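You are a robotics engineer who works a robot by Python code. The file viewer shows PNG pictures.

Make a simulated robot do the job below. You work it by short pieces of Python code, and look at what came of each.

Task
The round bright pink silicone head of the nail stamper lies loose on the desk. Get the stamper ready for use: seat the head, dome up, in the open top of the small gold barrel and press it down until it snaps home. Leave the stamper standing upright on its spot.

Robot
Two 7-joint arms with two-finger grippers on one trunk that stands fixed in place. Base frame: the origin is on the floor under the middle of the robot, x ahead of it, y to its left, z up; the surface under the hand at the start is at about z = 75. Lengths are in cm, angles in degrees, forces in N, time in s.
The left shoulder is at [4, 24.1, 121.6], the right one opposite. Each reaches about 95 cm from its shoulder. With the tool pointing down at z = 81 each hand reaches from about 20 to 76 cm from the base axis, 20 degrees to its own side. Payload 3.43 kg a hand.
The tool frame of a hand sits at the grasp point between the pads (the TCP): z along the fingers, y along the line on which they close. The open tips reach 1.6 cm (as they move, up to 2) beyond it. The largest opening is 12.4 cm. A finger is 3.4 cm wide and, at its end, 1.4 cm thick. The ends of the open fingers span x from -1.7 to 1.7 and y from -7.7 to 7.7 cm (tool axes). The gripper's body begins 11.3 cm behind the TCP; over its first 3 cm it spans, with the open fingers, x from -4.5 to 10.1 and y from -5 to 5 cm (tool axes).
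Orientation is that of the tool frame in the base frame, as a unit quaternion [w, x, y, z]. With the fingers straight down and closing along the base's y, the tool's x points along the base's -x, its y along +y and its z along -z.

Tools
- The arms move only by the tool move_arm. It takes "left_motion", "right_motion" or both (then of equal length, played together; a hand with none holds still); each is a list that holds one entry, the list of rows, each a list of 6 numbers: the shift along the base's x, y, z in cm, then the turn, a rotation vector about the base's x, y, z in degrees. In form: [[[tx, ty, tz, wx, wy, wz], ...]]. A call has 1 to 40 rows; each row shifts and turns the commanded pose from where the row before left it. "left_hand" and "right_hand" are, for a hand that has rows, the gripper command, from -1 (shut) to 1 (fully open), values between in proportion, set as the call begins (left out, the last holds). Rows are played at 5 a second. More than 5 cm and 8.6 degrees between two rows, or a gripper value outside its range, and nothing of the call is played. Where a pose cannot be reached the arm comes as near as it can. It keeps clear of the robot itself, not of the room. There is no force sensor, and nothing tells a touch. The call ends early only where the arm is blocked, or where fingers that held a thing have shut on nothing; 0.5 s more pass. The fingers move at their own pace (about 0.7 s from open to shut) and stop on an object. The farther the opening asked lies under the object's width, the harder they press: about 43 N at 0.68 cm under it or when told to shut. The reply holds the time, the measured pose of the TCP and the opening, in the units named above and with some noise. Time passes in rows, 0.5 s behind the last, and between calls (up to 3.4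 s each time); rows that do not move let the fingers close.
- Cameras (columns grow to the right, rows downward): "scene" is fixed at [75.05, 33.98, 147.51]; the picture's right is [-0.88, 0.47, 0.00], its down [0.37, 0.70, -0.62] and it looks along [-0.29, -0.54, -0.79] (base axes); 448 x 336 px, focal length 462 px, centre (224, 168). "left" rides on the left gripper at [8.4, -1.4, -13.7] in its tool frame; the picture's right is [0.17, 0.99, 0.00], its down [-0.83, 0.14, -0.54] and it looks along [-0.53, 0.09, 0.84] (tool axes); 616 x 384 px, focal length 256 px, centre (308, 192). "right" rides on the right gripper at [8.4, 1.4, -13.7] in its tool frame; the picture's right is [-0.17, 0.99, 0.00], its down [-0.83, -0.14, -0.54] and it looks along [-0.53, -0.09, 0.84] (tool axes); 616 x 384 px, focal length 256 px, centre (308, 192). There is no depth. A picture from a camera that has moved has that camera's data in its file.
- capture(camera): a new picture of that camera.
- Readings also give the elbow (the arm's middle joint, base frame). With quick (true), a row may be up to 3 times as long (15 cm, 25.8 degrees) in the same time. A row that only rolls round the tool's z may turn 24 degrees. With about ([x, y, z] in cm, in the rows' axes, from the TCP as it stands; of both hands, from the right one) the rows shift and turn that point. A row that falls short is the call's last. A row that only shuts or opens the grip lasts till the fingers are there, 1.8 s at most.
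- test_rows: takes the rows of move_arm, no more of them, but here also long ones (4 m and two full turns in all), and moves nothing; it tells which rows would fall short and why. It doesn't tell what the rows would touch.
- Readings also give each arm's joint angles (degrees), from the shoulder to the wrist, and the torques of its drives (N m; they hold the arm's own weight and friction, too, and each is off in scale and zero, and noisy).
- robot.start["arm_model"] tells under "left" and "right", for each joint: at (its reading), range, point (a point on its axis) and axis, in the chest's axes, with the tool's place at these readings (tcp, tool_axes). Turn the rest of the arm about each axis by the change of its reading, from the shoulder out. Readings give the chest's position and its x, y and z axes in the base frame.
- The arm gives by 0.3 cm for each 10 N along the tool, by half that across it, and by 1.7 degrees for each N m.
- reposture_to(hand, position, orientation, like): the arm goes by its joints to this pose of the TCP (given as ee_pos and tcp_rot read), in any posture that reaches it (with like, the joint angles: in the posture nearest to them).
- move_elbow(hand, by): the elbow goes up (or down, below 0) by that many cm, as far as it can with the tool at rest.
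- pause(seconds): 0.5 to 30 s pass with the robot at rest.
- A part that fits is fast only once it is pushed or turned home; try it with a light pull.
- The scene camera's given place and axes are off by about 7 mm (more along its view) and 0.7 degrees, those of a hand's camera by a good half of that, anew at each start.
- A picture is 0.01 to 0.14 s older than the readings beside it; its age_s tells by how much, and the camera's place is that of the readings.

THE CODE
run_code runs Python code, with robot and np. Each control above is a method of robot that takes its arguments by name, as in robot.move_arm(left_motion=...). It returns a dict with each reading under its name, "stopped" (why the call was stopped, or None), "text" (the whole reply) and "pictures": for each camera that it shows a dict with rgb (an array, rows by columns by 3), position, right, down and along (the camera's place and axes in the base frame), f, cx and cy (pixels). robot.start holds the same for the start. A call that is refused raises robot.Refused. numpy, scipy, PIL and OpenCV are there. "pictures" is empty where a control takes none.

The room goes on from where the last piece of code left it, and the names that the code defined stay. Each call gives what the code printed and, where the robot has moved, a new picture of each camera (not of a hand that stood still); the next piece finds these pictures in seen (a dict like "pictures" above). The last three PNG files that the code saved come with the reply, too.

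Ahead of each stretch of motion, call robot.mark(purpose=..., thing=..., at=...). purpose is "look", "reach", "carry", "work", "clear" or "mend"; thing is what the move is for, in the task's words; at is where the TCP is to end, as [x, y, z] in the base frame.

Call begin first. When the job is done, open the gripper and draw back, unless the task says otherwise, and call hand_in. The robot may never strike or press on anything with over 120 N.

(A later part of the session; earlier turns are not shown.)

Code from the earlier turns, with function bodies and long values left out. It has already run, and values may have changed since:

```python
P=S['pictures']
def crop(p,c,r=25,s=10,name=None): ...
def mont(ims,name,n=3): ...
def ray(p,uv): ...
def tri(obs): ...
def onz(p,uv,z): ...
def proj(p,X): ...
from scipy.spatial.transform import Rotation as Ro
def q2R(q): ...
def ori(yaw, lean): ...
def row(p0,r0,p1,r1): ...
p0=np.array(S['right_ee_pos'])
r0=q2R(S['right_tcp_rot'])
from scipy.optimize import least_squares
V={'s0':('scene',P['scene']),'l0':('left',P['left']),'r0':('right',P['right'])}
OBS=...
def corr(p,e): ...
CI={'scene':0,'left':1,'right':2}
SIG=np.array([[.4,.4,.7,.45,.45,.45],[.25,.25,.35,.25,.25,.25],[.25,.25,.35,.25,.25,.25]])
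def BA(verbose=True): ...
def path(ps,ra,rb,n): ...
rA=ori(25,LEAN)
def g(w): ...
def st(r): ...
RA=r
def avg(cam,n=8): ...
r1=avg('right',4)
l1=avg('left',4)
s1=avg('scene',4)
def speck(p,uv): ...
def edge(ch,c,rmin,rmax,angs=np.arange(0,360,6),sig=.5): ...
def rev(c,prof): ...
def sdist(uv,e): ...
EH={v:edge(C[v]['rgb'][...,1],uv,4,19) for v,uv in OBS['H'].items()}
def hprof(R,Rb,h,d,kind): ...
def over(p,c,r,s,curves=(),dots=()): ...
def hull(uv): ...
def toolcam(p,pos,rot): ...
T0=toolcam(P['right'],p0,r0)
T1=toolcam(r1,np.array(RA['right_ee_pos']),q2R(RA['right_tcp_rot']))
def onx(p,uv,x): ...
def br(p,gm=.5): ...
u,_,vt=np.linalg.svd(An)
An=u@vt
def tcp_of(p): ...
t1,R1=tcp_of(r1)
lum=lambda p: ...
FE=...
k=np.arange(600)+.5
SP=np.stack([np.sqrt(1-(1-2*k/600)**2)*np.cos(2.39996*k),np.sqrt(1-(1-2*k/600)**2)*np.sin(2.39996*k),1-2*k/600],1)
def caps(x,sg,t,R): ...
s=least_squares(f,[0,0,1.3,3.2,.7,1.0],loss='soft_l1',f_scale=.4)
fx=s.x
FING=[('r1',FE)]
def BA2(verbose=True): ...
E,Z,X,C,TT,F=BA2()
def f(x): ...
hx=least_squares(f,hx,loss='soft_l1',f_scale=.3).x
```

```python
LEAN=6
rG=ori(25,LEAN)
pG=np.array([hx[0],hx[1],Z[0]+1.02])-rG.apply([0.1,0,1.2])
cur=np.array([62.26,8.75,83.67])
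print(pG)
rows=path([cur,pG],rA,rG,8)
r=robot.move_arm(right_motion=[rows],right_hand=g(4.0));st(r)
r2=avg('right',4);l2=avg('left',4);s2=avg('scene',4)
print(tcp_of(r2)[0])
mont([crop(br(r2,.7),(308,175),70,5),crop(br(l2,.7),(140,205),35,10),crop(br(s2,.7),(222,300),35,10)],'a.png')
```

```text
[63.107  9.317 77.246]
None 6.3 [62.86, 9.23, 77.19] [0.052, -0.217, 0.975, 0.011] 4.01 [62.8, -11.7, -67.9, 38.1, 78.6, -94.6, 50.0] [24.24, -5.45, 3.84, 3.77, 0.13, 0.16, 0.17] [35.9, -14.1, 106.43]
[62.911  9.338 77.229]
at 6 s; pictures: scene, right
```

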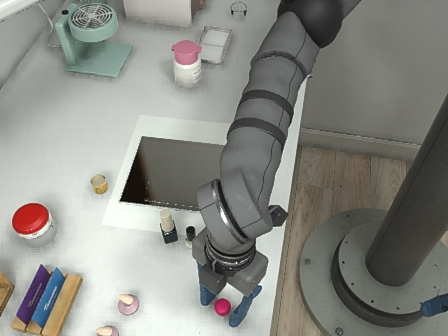

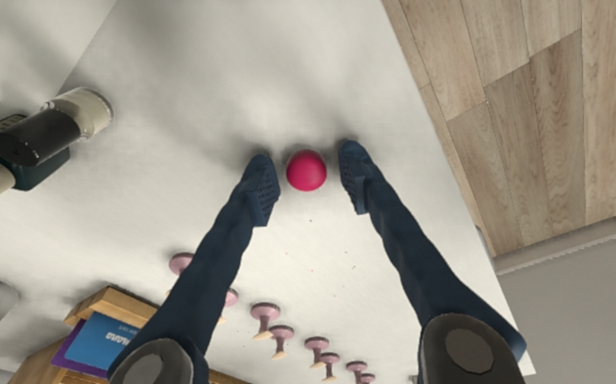

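View /workdir/runs/start0/a.png

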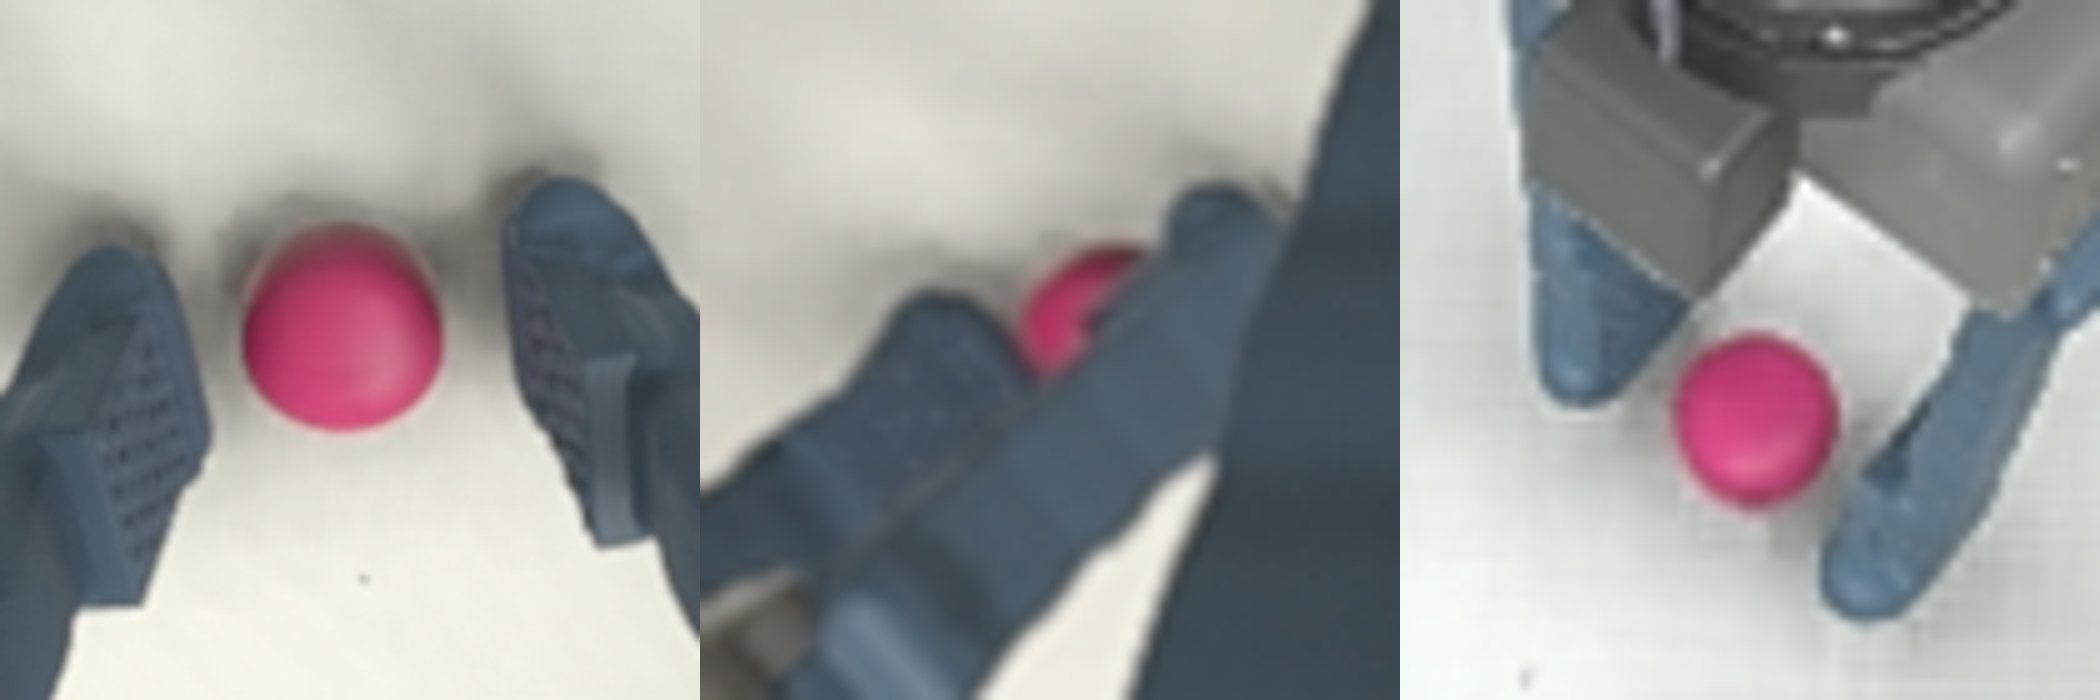

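```python
C['l2']=dict(C['l1'],rgb=l2['rgb']);C['s2']=dict(C['s1'],rgb=s2['rgb'])
V['r2']=('right',r2);V['l2']=('left',dict(l1,rgb=l2['rgb']));V['s2']=('scene',s2)
C['r2']=corr(r2,E[2])
t2,R2=tcp_of(r2)
for n in ('d1','d2','d3','d4','d5'):
    uv=proj(C['r2'],X[n])[0];OBS[n]['r2']=speck(r2,speck(r2,uv));print(n,uv,OBS[n]['r2'])
def cc(v,sg,e,t,R,hw): return proj(C[v],t+R.apply([e*F[1],sg*hw,1.2]))[0]
hw=2.82
FE2=[('r2',-1,edge(lum(r2),cc('r2',-1,1,t2,R2,hw),8,15,np.arange(-170,-15,8))),
    ('r2',1,edge(lum(r2),cc('r2',1,1,t2,R2,hw),8,15,np.arange(-180,-50,8))),
    ('r2',-1,edge(lum(r2),cc('r2',-1,-1,t2,R2,hw),8,14,np.arange(-30,30,8))),
    ('l1',1,edge(lum(l2),cc('l2',1,1,t2,R2,hw),3,7,np.arange(-170,-40,10))),
    ('l1',-1,edge(lum(l2),cc('l2',-1,1,t2,R2,hw),3,7,np.arange(-140,-40,10))),
    ('s1',1,edge(lum(s2),cc('s2',1,-1,t2,R2,hw),3,7,np.arange(40,190,10))),
    ('s1',-1,edge(lum(s2),cc('s2',-1,-1,t2,R2,hw),3,7,np.arange(40,190,10)))]
del V['l2'],V['s2']
FING.append(('r2',FE2))
E,Z,X,C,TT,F=BA2()
EH['r2']=edge(r2['rgb'][...,1],(306.5,170.5),15,24)
def f(x): return np.concatenate([sdist(proj(C[v],rev([x[0],x[1],Z[0]],hprof(*x[2:6],0))),e) for v,e in EH.items()])
hx=least_squares(f,hx,loss='soft_l1',f_scale=.3).x;print(hx,X['B'])
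t,R=TT['r2'];print('capsule centre rel head foot',t+R.apply([0,0,F[4]])-[hx[0],hx[1],Z[0]])
im={'r2':r2,'l1':l2,'s1':s2}
mont([over(br(im[v]),e.mean(0),22,10,[hull(proj(C[v],caps([0,0,F[4],F[5],F[0],F[1]],sg,t,R)))],[e]) for v,sg,e in FE2]+[over(r2,(306.5,170.5),22,10,[hull(proj(C['r2'],rev([hx[0],hx[1],Z[0]],hprof(*hx[2:6],0))))],[EH['r2']])],'b.png',4)
```

```text
d1 [310.728 220.787] (310.78, 220.79)
d2 [286.765 253.438] (286.52, 253.54)
d3 [312.449 270.554] (312.25, 270.75)
d4 [346.229 252.132] (346.03, 252.43)
d5 [353.943 266.829] (354.44, 266.73)
cost 66.97959583051014
[[-0.026  0.066 -0.154 -0.262 -0.709 -0.284]
 [ 0.375 -0.286  0.226  0.345  0.029  0.017]
 [-0.036  0.373  0.612  0.104  0.192 -0.326]]
[[0.2   0.234 0.211 0.152 0.142 0.126]
 [0.109 0.125 0.132 0.152 0.135 0.121]
 [0.033 0.058 0.086 0.143 0.11  0.082]]
z [75.056 75.239] [0.093 0.099] F [0.778 0.968 1.201 3.332 1.231 2.837]
{'r0': array([ 45.371, -27.924,  96.275]), 'r1': array([62.246,  8.779, 83.711]), 'r2': array([62.932,  9.342, 77.205])}
[63.098  9.313  1.304  1.192  1.009  0.545] [ 73.036 -22.715  77.659]
capsule centre rel head foot [-0.046  0.081  0.925]
at 6 s; pictures: b.png
```

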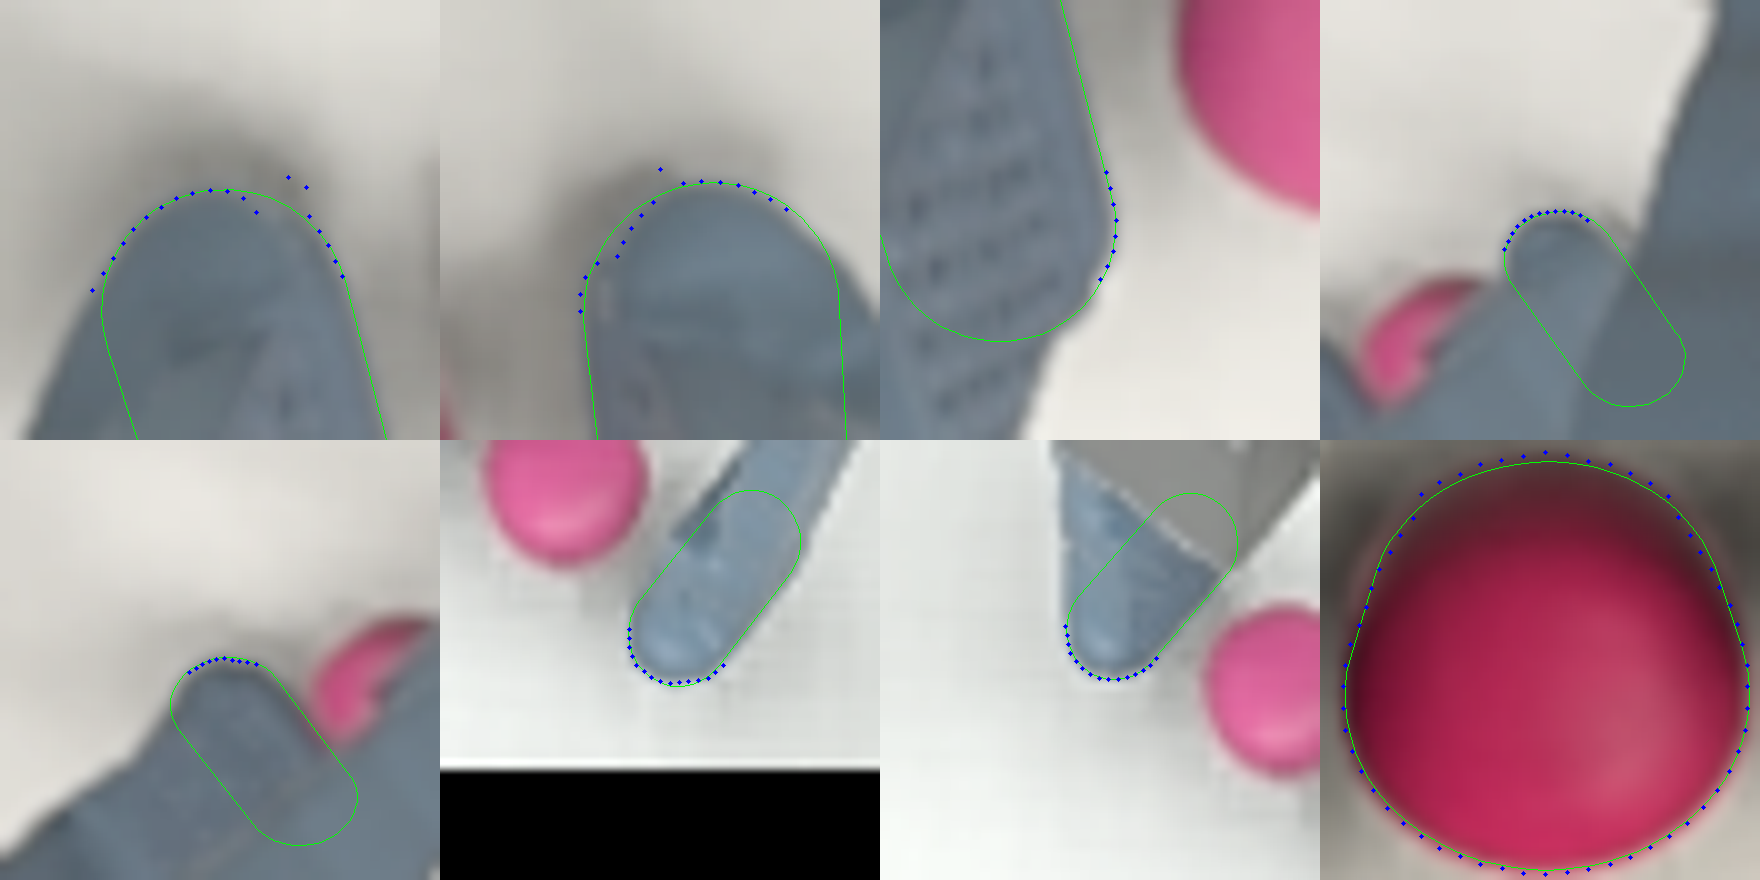

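```python
r=robot.move_arm(right_motion=[[[0.04,-0.08,0,0,0,0],[0]*6,[0]*6]],right_hand=g(2.1));st(r)
r3=avg('right',4);l3=avg('left',4);s3=avg('scene',4)
print(tcp_of(r3)[0])
mont([crop(br(r3,.7),(308,175),50,6),crop(br(l3,.7),(140,205),30,10),crop(br(s3,.7),(222,300),30,10)],'g3.png')
```

```text
None 7.5 [62.99, 9.3, 77.13] [0.052, -0.217, 0.975, 0.011] 2.66 [62.9, -11.8, -67.8, 37.5, 78.5, -94.4, 49.5] [24.06, -4.98, 4.21, 4.76, 0.23, -0.02, 0.19] [35.62, -13.89, 106.78]
[63.121  9.343 77.202]
at 7 s; pictures: scene, right, g3.png
```

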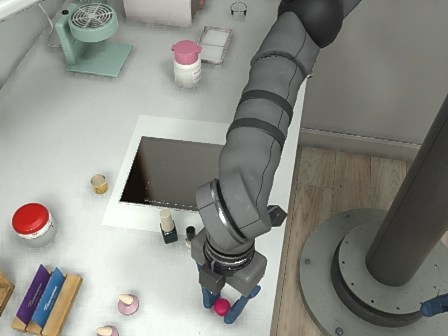

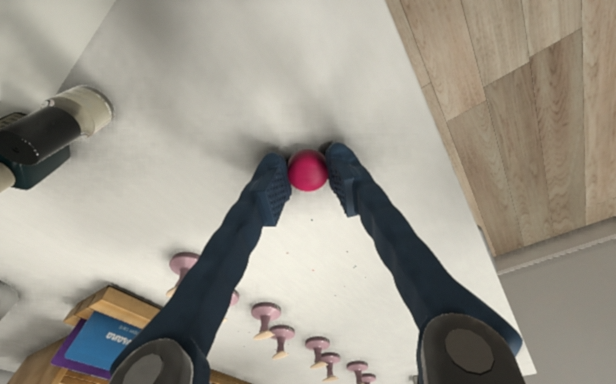

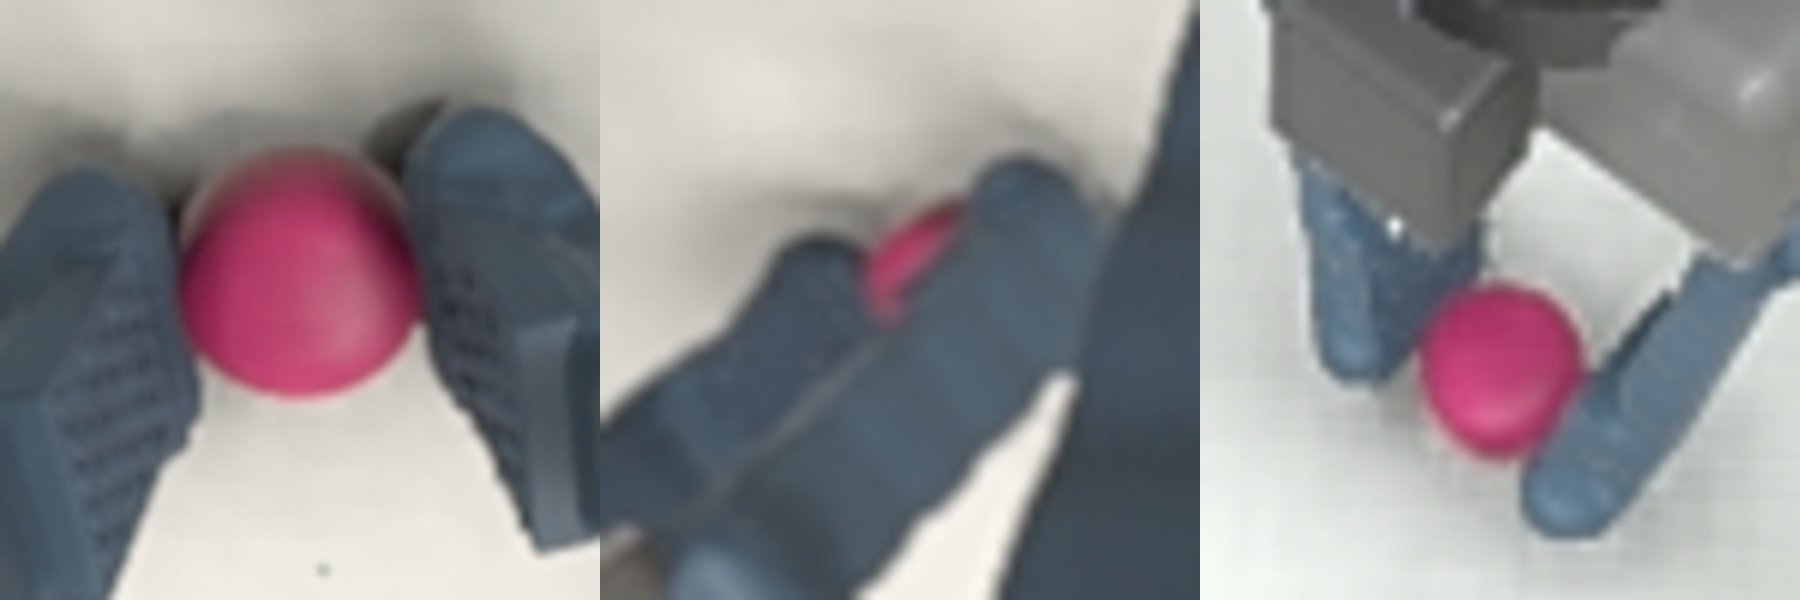

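```python
print('stand',tri([(C['s0'],(125,299)),(C['l0'],(241,250)),(C['r0'],(527,241))]))
print('jar',tri([(C['s0'],(31,219)),(C['r0'],(412,306))]))
ims=[]
for v,s_ in (('r1',s1),('r2',s2)):
    t,R=TT[v];w=t+R.apply([0,0,-24.5]);c=proj(C['s0'],w)[0]
    ims.append(over(s_,c,100,4,[hull(proj(C['s0'],w+SP*q)) for q in (.2,5,7,9)]))
mont(ims,'w.png',2)
cur=np.array([63.05,9.32,77.17])
rB=ori(2,LEAN);pB=np.array([72.9,-22.7,84.2])
rows=path([cur,[63.5,8.8,80.5],[67.3,3,83.8],[71.2,-5,84.5],[72.6,-14,84.4],pB],rG,rB,20)
print(np.cumsum(rows,0)[:,:3]+cur)
print(robot.test_rows(right_motion=[rows+[[0,0,-3,0,0,0],[0,0,-2.5,0,0,0]]])['text'])
```

```text
stand (array([76.274,  1.746, 77.731]), [np.float64(0.17170655532747653), np.float64(0.20256315845935913), np.float64(0.17837958029598724)])
jar (array([ 85.856, -18.137,  80.12 ]), [np.float64(0.08586756087512096), np.float64(0.08586756087510741)])
[[ 63.07    9.304  77.46 ]
 [ 63.132   9.25   78.282]
 [ 63.279   9.089  79.518]
 [ 63.65    8.592  80.919]
 [ 64.427   7.463  82.164]
 [ 65.613   5.666  83.102]
 [ 67.058   3.392  83.722]
 [ 68.504   0.978  84.127]
 [ 69.799  -1.469  84.369]
 [ 70.864  -3.993  84.482]
 [ 71.64   -6.639  84.51 ]
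 [ 72.145  -9.358  84.49 ]
 [ 72.451 -12.029  84.443]
 [ 72.633 -14.542  84.388]
 [ 72.744 -16.811  84.336]
 [ 72.811 -18.786  84.291]
 [ 72.853 -20.415  84.253]
 [ 72.879 -21.647  84.224]
 [ 72.895 -22.427  84.206]
 [ 72.9   -22.7    84.2  ]]
every row is in reach
at 7 s; pictures: scene, w.png
```

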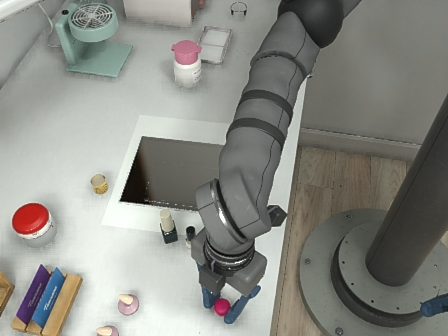

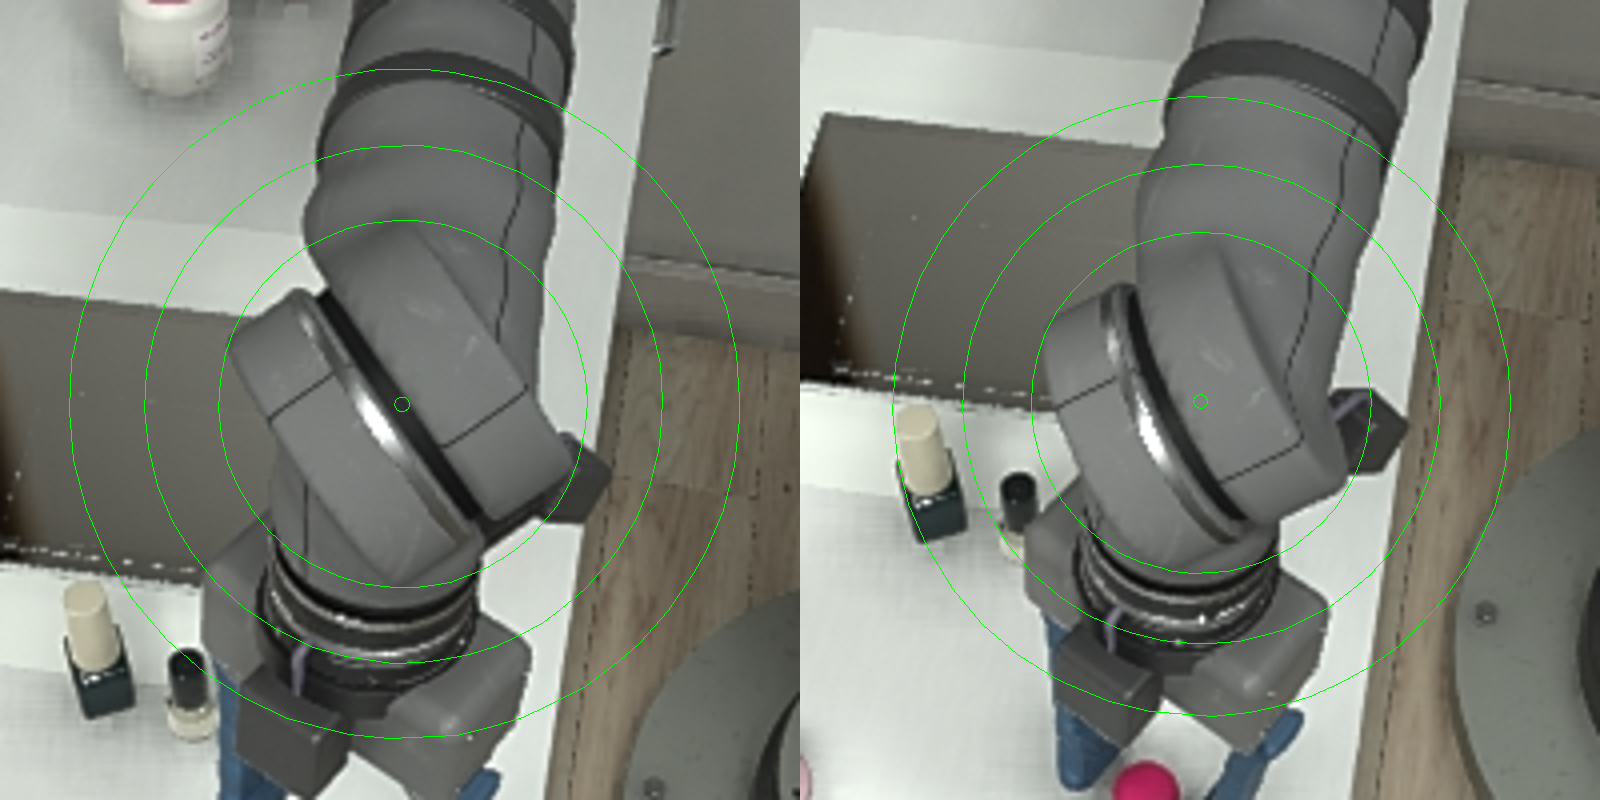

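```python
robot.mark(purpose='carry',thing='pink silicone head to the gold barrel',at=[72.9,-22.7,79.4])
pB=np.array([72.9,-22.7,83.8])
rows=path([cur,[63.5,8.8,80.5],[67.3,3,83.6],[71.2,-5,84.2],[72.6,-14,84.1],pB],rG,rB,20)
r=robot.move_arm(right_motion=[rows]);st(r);R4=r
r4=avg('right',4);s4=avg('scene',4)
print(tcp_of(r4)[0])
mont([crop(br(r4,.7),(308,160),50,9),crop(br(s4,.7),(100,170),30,15)],'g4.png',2)
```

```text
None 11.9 [72.89, -22.97, 83.87] [0.053, -0.019, 0.998, 0.0] 2.66 [68.1, 15.3, -56.7, 40.8, 85.9, -102.1, 48.7] [27.44, 0.6, 5.06, 3.79, 0.33, 0.02, 0.23] [38.04, -31.18, 109.66]
[ 72.878 -22.836  83.721]
at 12 s; pictures: scene, right, g4.png
```

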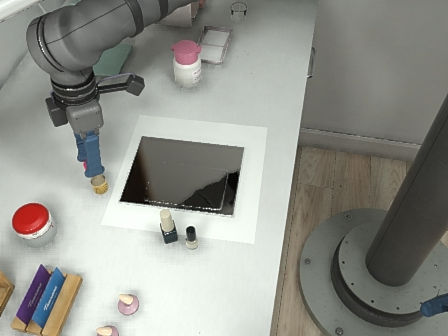

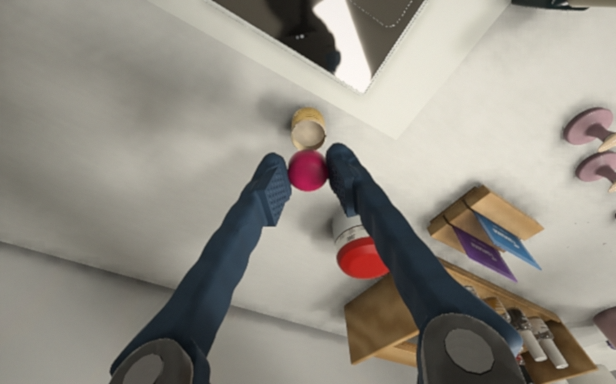

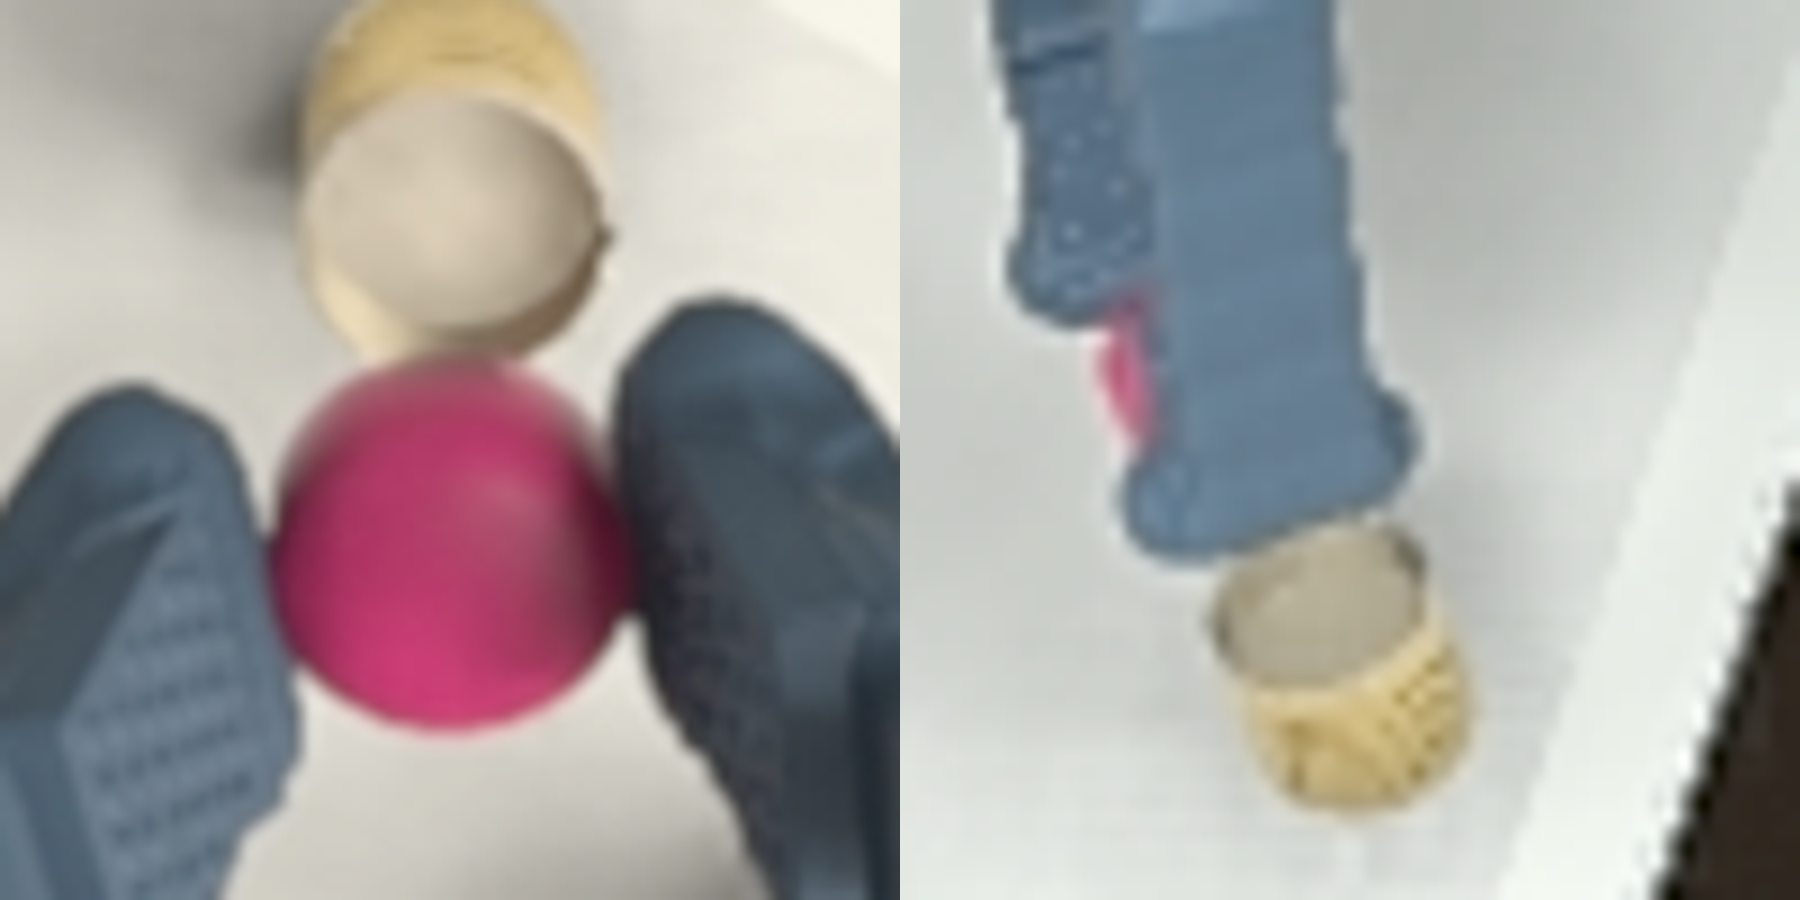

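```python
r4=avg('right',12);s4=avg('scene',8)
C['r4']=corr(r4,E[2])
b0=[X['B'][0],X['B'][1],Z[0]]
mont([over(r4,(308,130),28,16,[proj(C['r4'],rev(b0,[q])) for q in [(1.4,0),(1.35,2.6),(1.3,1.75)]]),crop(r4,(308,130),28,16)],'a.png',2)
mont([crop(r4,(363,93),10,30),crop(r4,(396,138),10,30)],'b.png',2)
print(proj(C['r4'],X['m1']),proj(C['r4'],X['c1']),proj(C['r4'],X['B']))
```

```text
[[363.911  94.897]] [[397.007 142.068]] [[308.716 139.069]]
at 12 s; pictures: a.png, b.png
```

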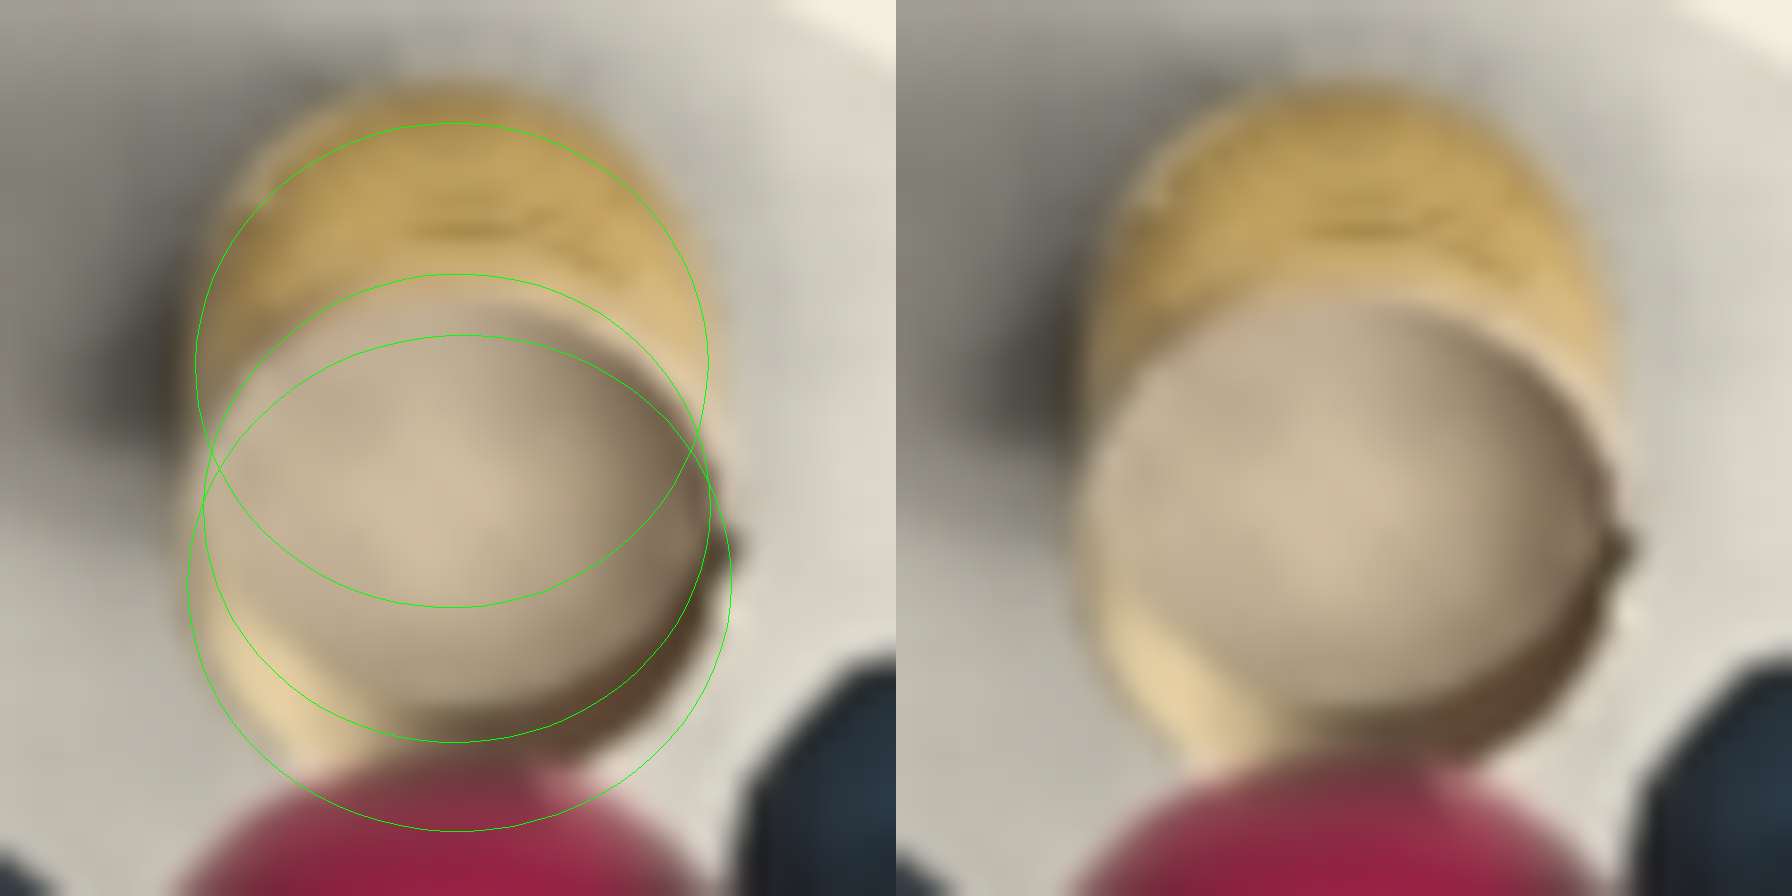

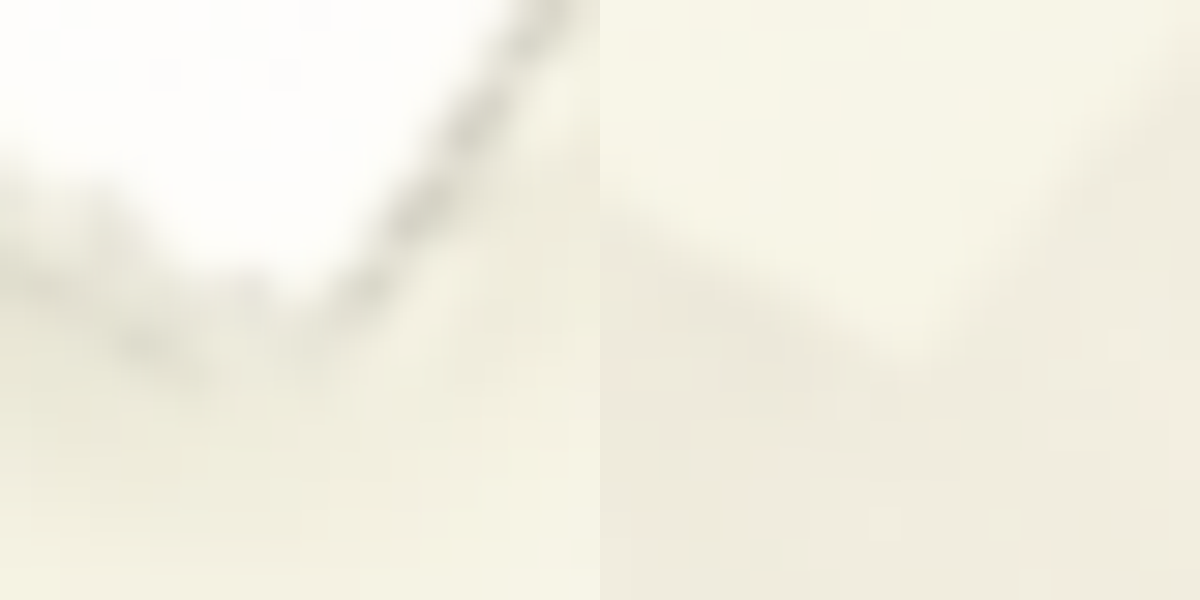

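```python
V['r4']=('right',r4)
OBS['B']['r4']=(308.2,136.7);OBS['m1']['r4']=(363.2,93.8);OBS['c1']['r4']=(396.3,140.7)
t4,R4_=tcp_of(r4);hw=2.1
FE4=[('r4',-1,edge(lum(r4),cc('r4',-1,1,t4,R4_,hw),8,15,np.arange(-170,-25,8))),
    ('r4',1,edge(lum(r4),cc('r4',1,1,t4,R4_,hw),8,15,np.arange(-160,-60,8))),
    ('s1',1,edge(lum(s4),cc('s1',1,-1,t4,R4_,hw),2.5,7,np.arange(70,200,10))),
    ('s1',1,edge(lum(s4),cc('s1',1,1,t4,R4_,hw),2.5,7,np.arange(-30,50,10))),
    ('s1',-1,edge(lum(s4),cc('s1',-1,-1,t4,R4_,hw),2.5,7,np.arange(90,200,10)))]
FING.append(('r4',FE4))
E,Z,X,C,TT,F=BA2();print(X['B'])
t,R=TT['r4']
hx=least_squares(lambda x:np.concatenate([sdist(proj(C[v],rev([x[0],x[1],Z[0]],hprof(*x[2:6],0))),e) for v,e in EH.items()]),hx,loss='soft_l1',f_scale=.3).x
print(hx,TT['r2'][0]+TT['r2'][1].apply([0,0,F[4]])-[hx[0],hx[1],Z[0]])
angs=np.r_[np.arange(-160,-30,6),np.arange(30,140,6)]
e4=edge(r4['rgb'][...,1],(308.3,170.5),15,24,angs);e3=edge(r3['rgb'][...,1],(308.3,170.5),15,24,angs)
print('slip px',(e4-e3)[angs>0].mean(0),(e4-e3)[angs<0].mean(0))
cc4=t+R.apply([0,0,F[6]]);print('caps',cc4)
zf=t[2]-(TT['r2'][0][2]-Z[0])
s=least_squares(lambda x:sdist(proj(C['r4'],rev([x[0],x[1],zf],hprof(*hx[2:6],0))),e4),cc4[:2],loss='soft_l1',f_scale=.3)
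hf=np.r_[s.x,zf];print('head foot',hf,'to barrel',X['B']-hf,'in tool',R.inv().apply(hf-t))
im={'r4':r4,'s1':s4}
mont([over(br(im[v]),e.mean(0),22,10,[hull(proj(C[v],caps([0,0,F[6],F[7],F[0],F[1]],sg,t,R)))],[e]) for v,sg,e in FE4]+[over(r4,(308.3,170.5),22,10,[hull(proj(C['r4'],rev(hf,hprof(*hx[2:6],0))))],[e4])]+[over(C[v],OBS['B'][v],22 if v=='r4' else 11,10 if v=='r4' else 20,[proj(C[v],rev(X['B'],[q])) for q in [(1.34,0),(1.45,Z[0]-X['B'][2])]]) for v in OBS['B']],'b.png',4)
```

```text
cost 72.71964002517973
[[-0.014  0.097 -0.071 -0.238 -0.677 -0.174]
 [ 0.387 -0.304  0.232  0.343 -0.007  0.061]
 [-0.03   0.381  0.596  0.143  0.172 -0.311]]
[[0.195 0.221 0.182 0.147 0.137 0.107]
 [0.108 0.124 0.128 0.151 0.132 0.117]
 [0.032 0.057 0.081 0.138 0.108 0.075]]
z [75.06  75.243] [0.089 0.094] F [0.777 0.974 1.201 3.334 1.23  2.839 1.099 2.065]
{'r0': array([ 45.346, -27.917,  96.262]), 'r1': array([62.219,  8.763, 83.712]), 'r2': array([62.908,  9.322, 77.205]), 'r4': array([ 72.955, -22.809,  83.732])}
[ 72.911 -22.707  77.674]
[63.067  9.294  1.303  1.194  1.     0.563] [-0.039  0.08   0.922]
slip px [-0.02  -0.036] [-0.055 -0.563]
caps [ 73.07  -22.806  82.639]
head foot [ 73.075 -22.847  81.586] to barrel [-0.164  0.14  -3.912] in tool [ 0.107 -0.04   2.146]
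at 12 s; pictures: b.png
```

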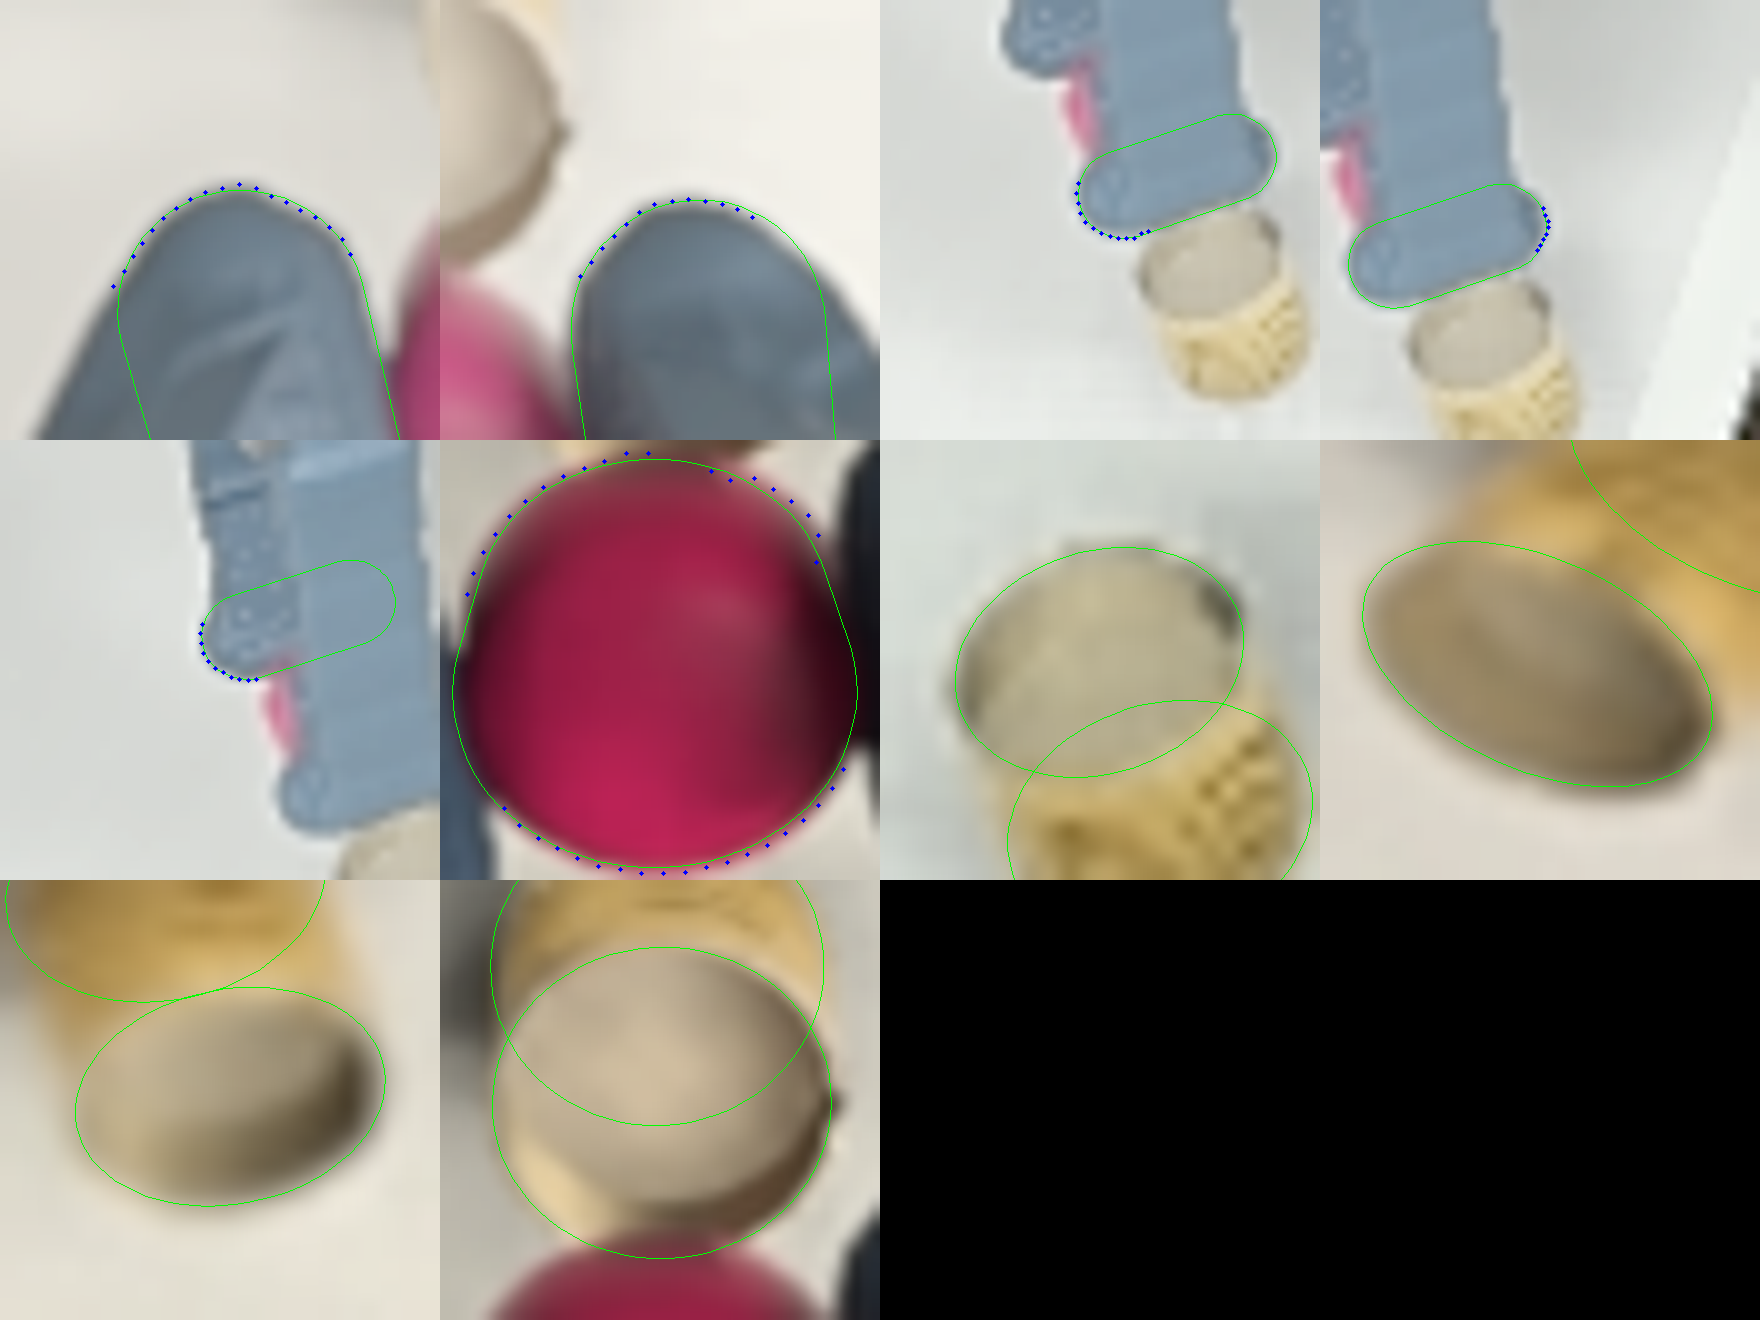

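```python
HF_tool=R.inv().apply(hf-t)
def go(d,n,hand=None):
    rows=path([[0,0,0],d],rB,rB,n)
    r=robot.move_arm(right_motion=[rows],**({} if hand is None else dict(right_hand=hand)));st(r);return r
go([-0.16,0.14,-3.55],6)
r5=avg('right',10);s5=avg('scene',8)
t5,R5=tcp_of(r5);print(t5,X['B']-(t5+R5.apply(HF_tool)))
C['r5']=corr(r5,E[2])
mont([over(r5,(308,158),40,11,[proj(C['r5'],rev(X['B'],[q])) for q in [(1.34,0),(1.45,Z[0]-X['B'][2])]]),crop(br(s5,.7),(100,175),22,20)],'g5.png',2)
```

```text
None 13.4 [72.78, -22.73, 80.27] [0.052, -0.019, 0.998, 0.0] 2.66 [66.5, 13.3, -57.1, 35.9, 82.8, -96.4, 44.3] [27.29, -0.19, 3.78, 3.8, 0.16, 0.18, 0.15] [37.71, -29.75, 108.74]
[ 72.871 -22.568  80.331] [-0.077 -0.098 -0.511]
at 13 s; pictures: scene, right, g5.png
```

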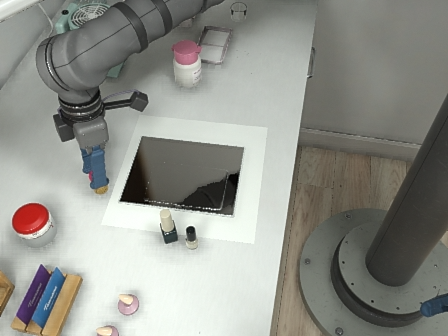

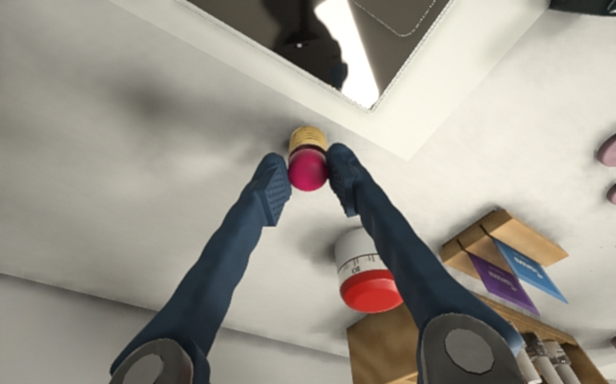

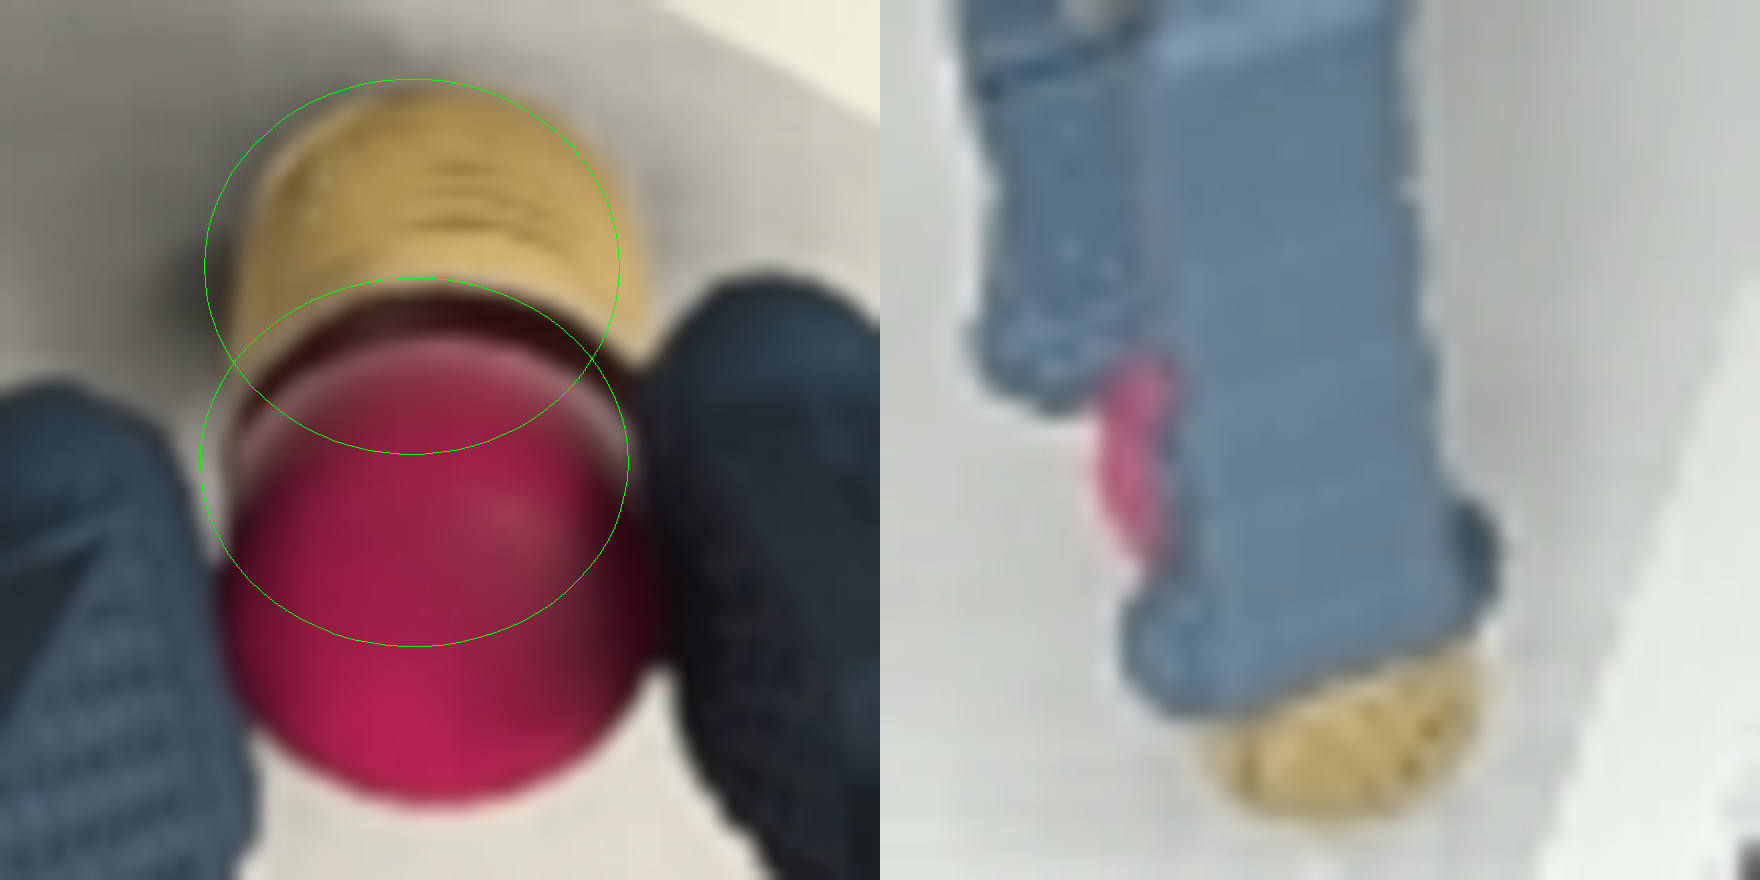

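```python
def shift(p,d): q=dict(p);q['position']=p['position']+d;return q
gold=lambda p:-(p['rgbf'][...,0]+p['rgbf'][...,1]-2*p['rgbf'][...,2])/(p['rgbf'].sum(2)+30)
eb4=edge(gold(r4),(308,122),11,20,np.arange(-175,0,7))
sb=least_squares(lambda x:sdist(proj(C['r4'],rev([x[0],x[1],Z[0]],[(x[2],0),(x[2],1.7)])),eb4),[72.9,-22.7,1.45]).x;print('base fit r4',sb,X['B'])
eb5=edge(gold(r5),(308,143),13,22,np.arange(-175,0,7))
er5=edge(r5['rgb'][...,1],(308,161),15,21,np.arange(-150,-35,5))
hw=F[7]
FE5=[(1,edge(s5['rgb'][...,0],cc('s1',1,-1,t5,R5,hw),2.5,7,np.arange(90,200,10))),
    (1,edge(s5['rgb'][...,0],cc('s1',1,1,t5,R5,hw),2.5,7,np.arange(-30,50,10))),
    (-1,edge(s5['rgb'][...,0],cc('s1',-1,-1,t5,R5,hw),2.5,7,np.arange(100,200,10)))]
def f(d,parts=False):
    c=shift(C['r5'],d)
    r=[sdist(proj(c,rev([sb[0],sb[1],Z[0]],[(sb[2],0),(sb[2],1.7)])),eb5)*.6,sdist(proj(c,rev(X['B'],[(1.34,0)])),er5)]
    r+=[sdist(proj(C['s1'],caps([0,0,F[6],F[7],F[0],F[1]],sg,t5+d,R5)),e)*1.5 for sg,e in FE5]
    return r if parts else np.concatenate(r)
s=least_squares(f,np.zeros(3),loss='soft_l1',f_scale=.4);d5=s.x
print(d5,[(a.mean().round(2),a.std().round(2)) for a in f(d5,True)]);print('to barrel',X['B']-(t5+d5+R5.apply(HF_tool)),'tcp',t5+d5)
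c=shift(C['r5'],d5)
mont([over(r5,(308,158),40,11,[proj(c,rev(X['B'],[(1.34,0)])),proj(c,rev([sb[0],sb[1],Z[0]],[(sb[2],0)])),proj(c,rev(t5+d5+R5.apply(HF_tool),[(1.22,0)]))],[eb5,er5]),over(br(s5,.7),(100,175),22,20,[hull(proj(C['s1'],caps([0,0,F[6],F[7],F[0],F[1]],sg,t5+d5,R5))) for sg in (1,-1)],[e for _,e in FE5])],'g5.png',2)
```

```text
base fit r4 [ 72.911 -22.643   1.36 ] [ 72.911 -22.707  77.674]
[ 0.012 -0.198 -0.165] [(np.float64(0.13), np.float64(0.33)), (np.float64(-0.08), np.float64(0.16)), (np.float64(-0.08), np.float64(0.25)), (np.float64(0.03), np.float64(0.17)), (np.float64(0.12), np.float64(0.18))]
to barrel [-0.089  0.1   -0.346] tcp [ 72.884 -22.766  80.165]
at 13 s; pictures: g5.png
```

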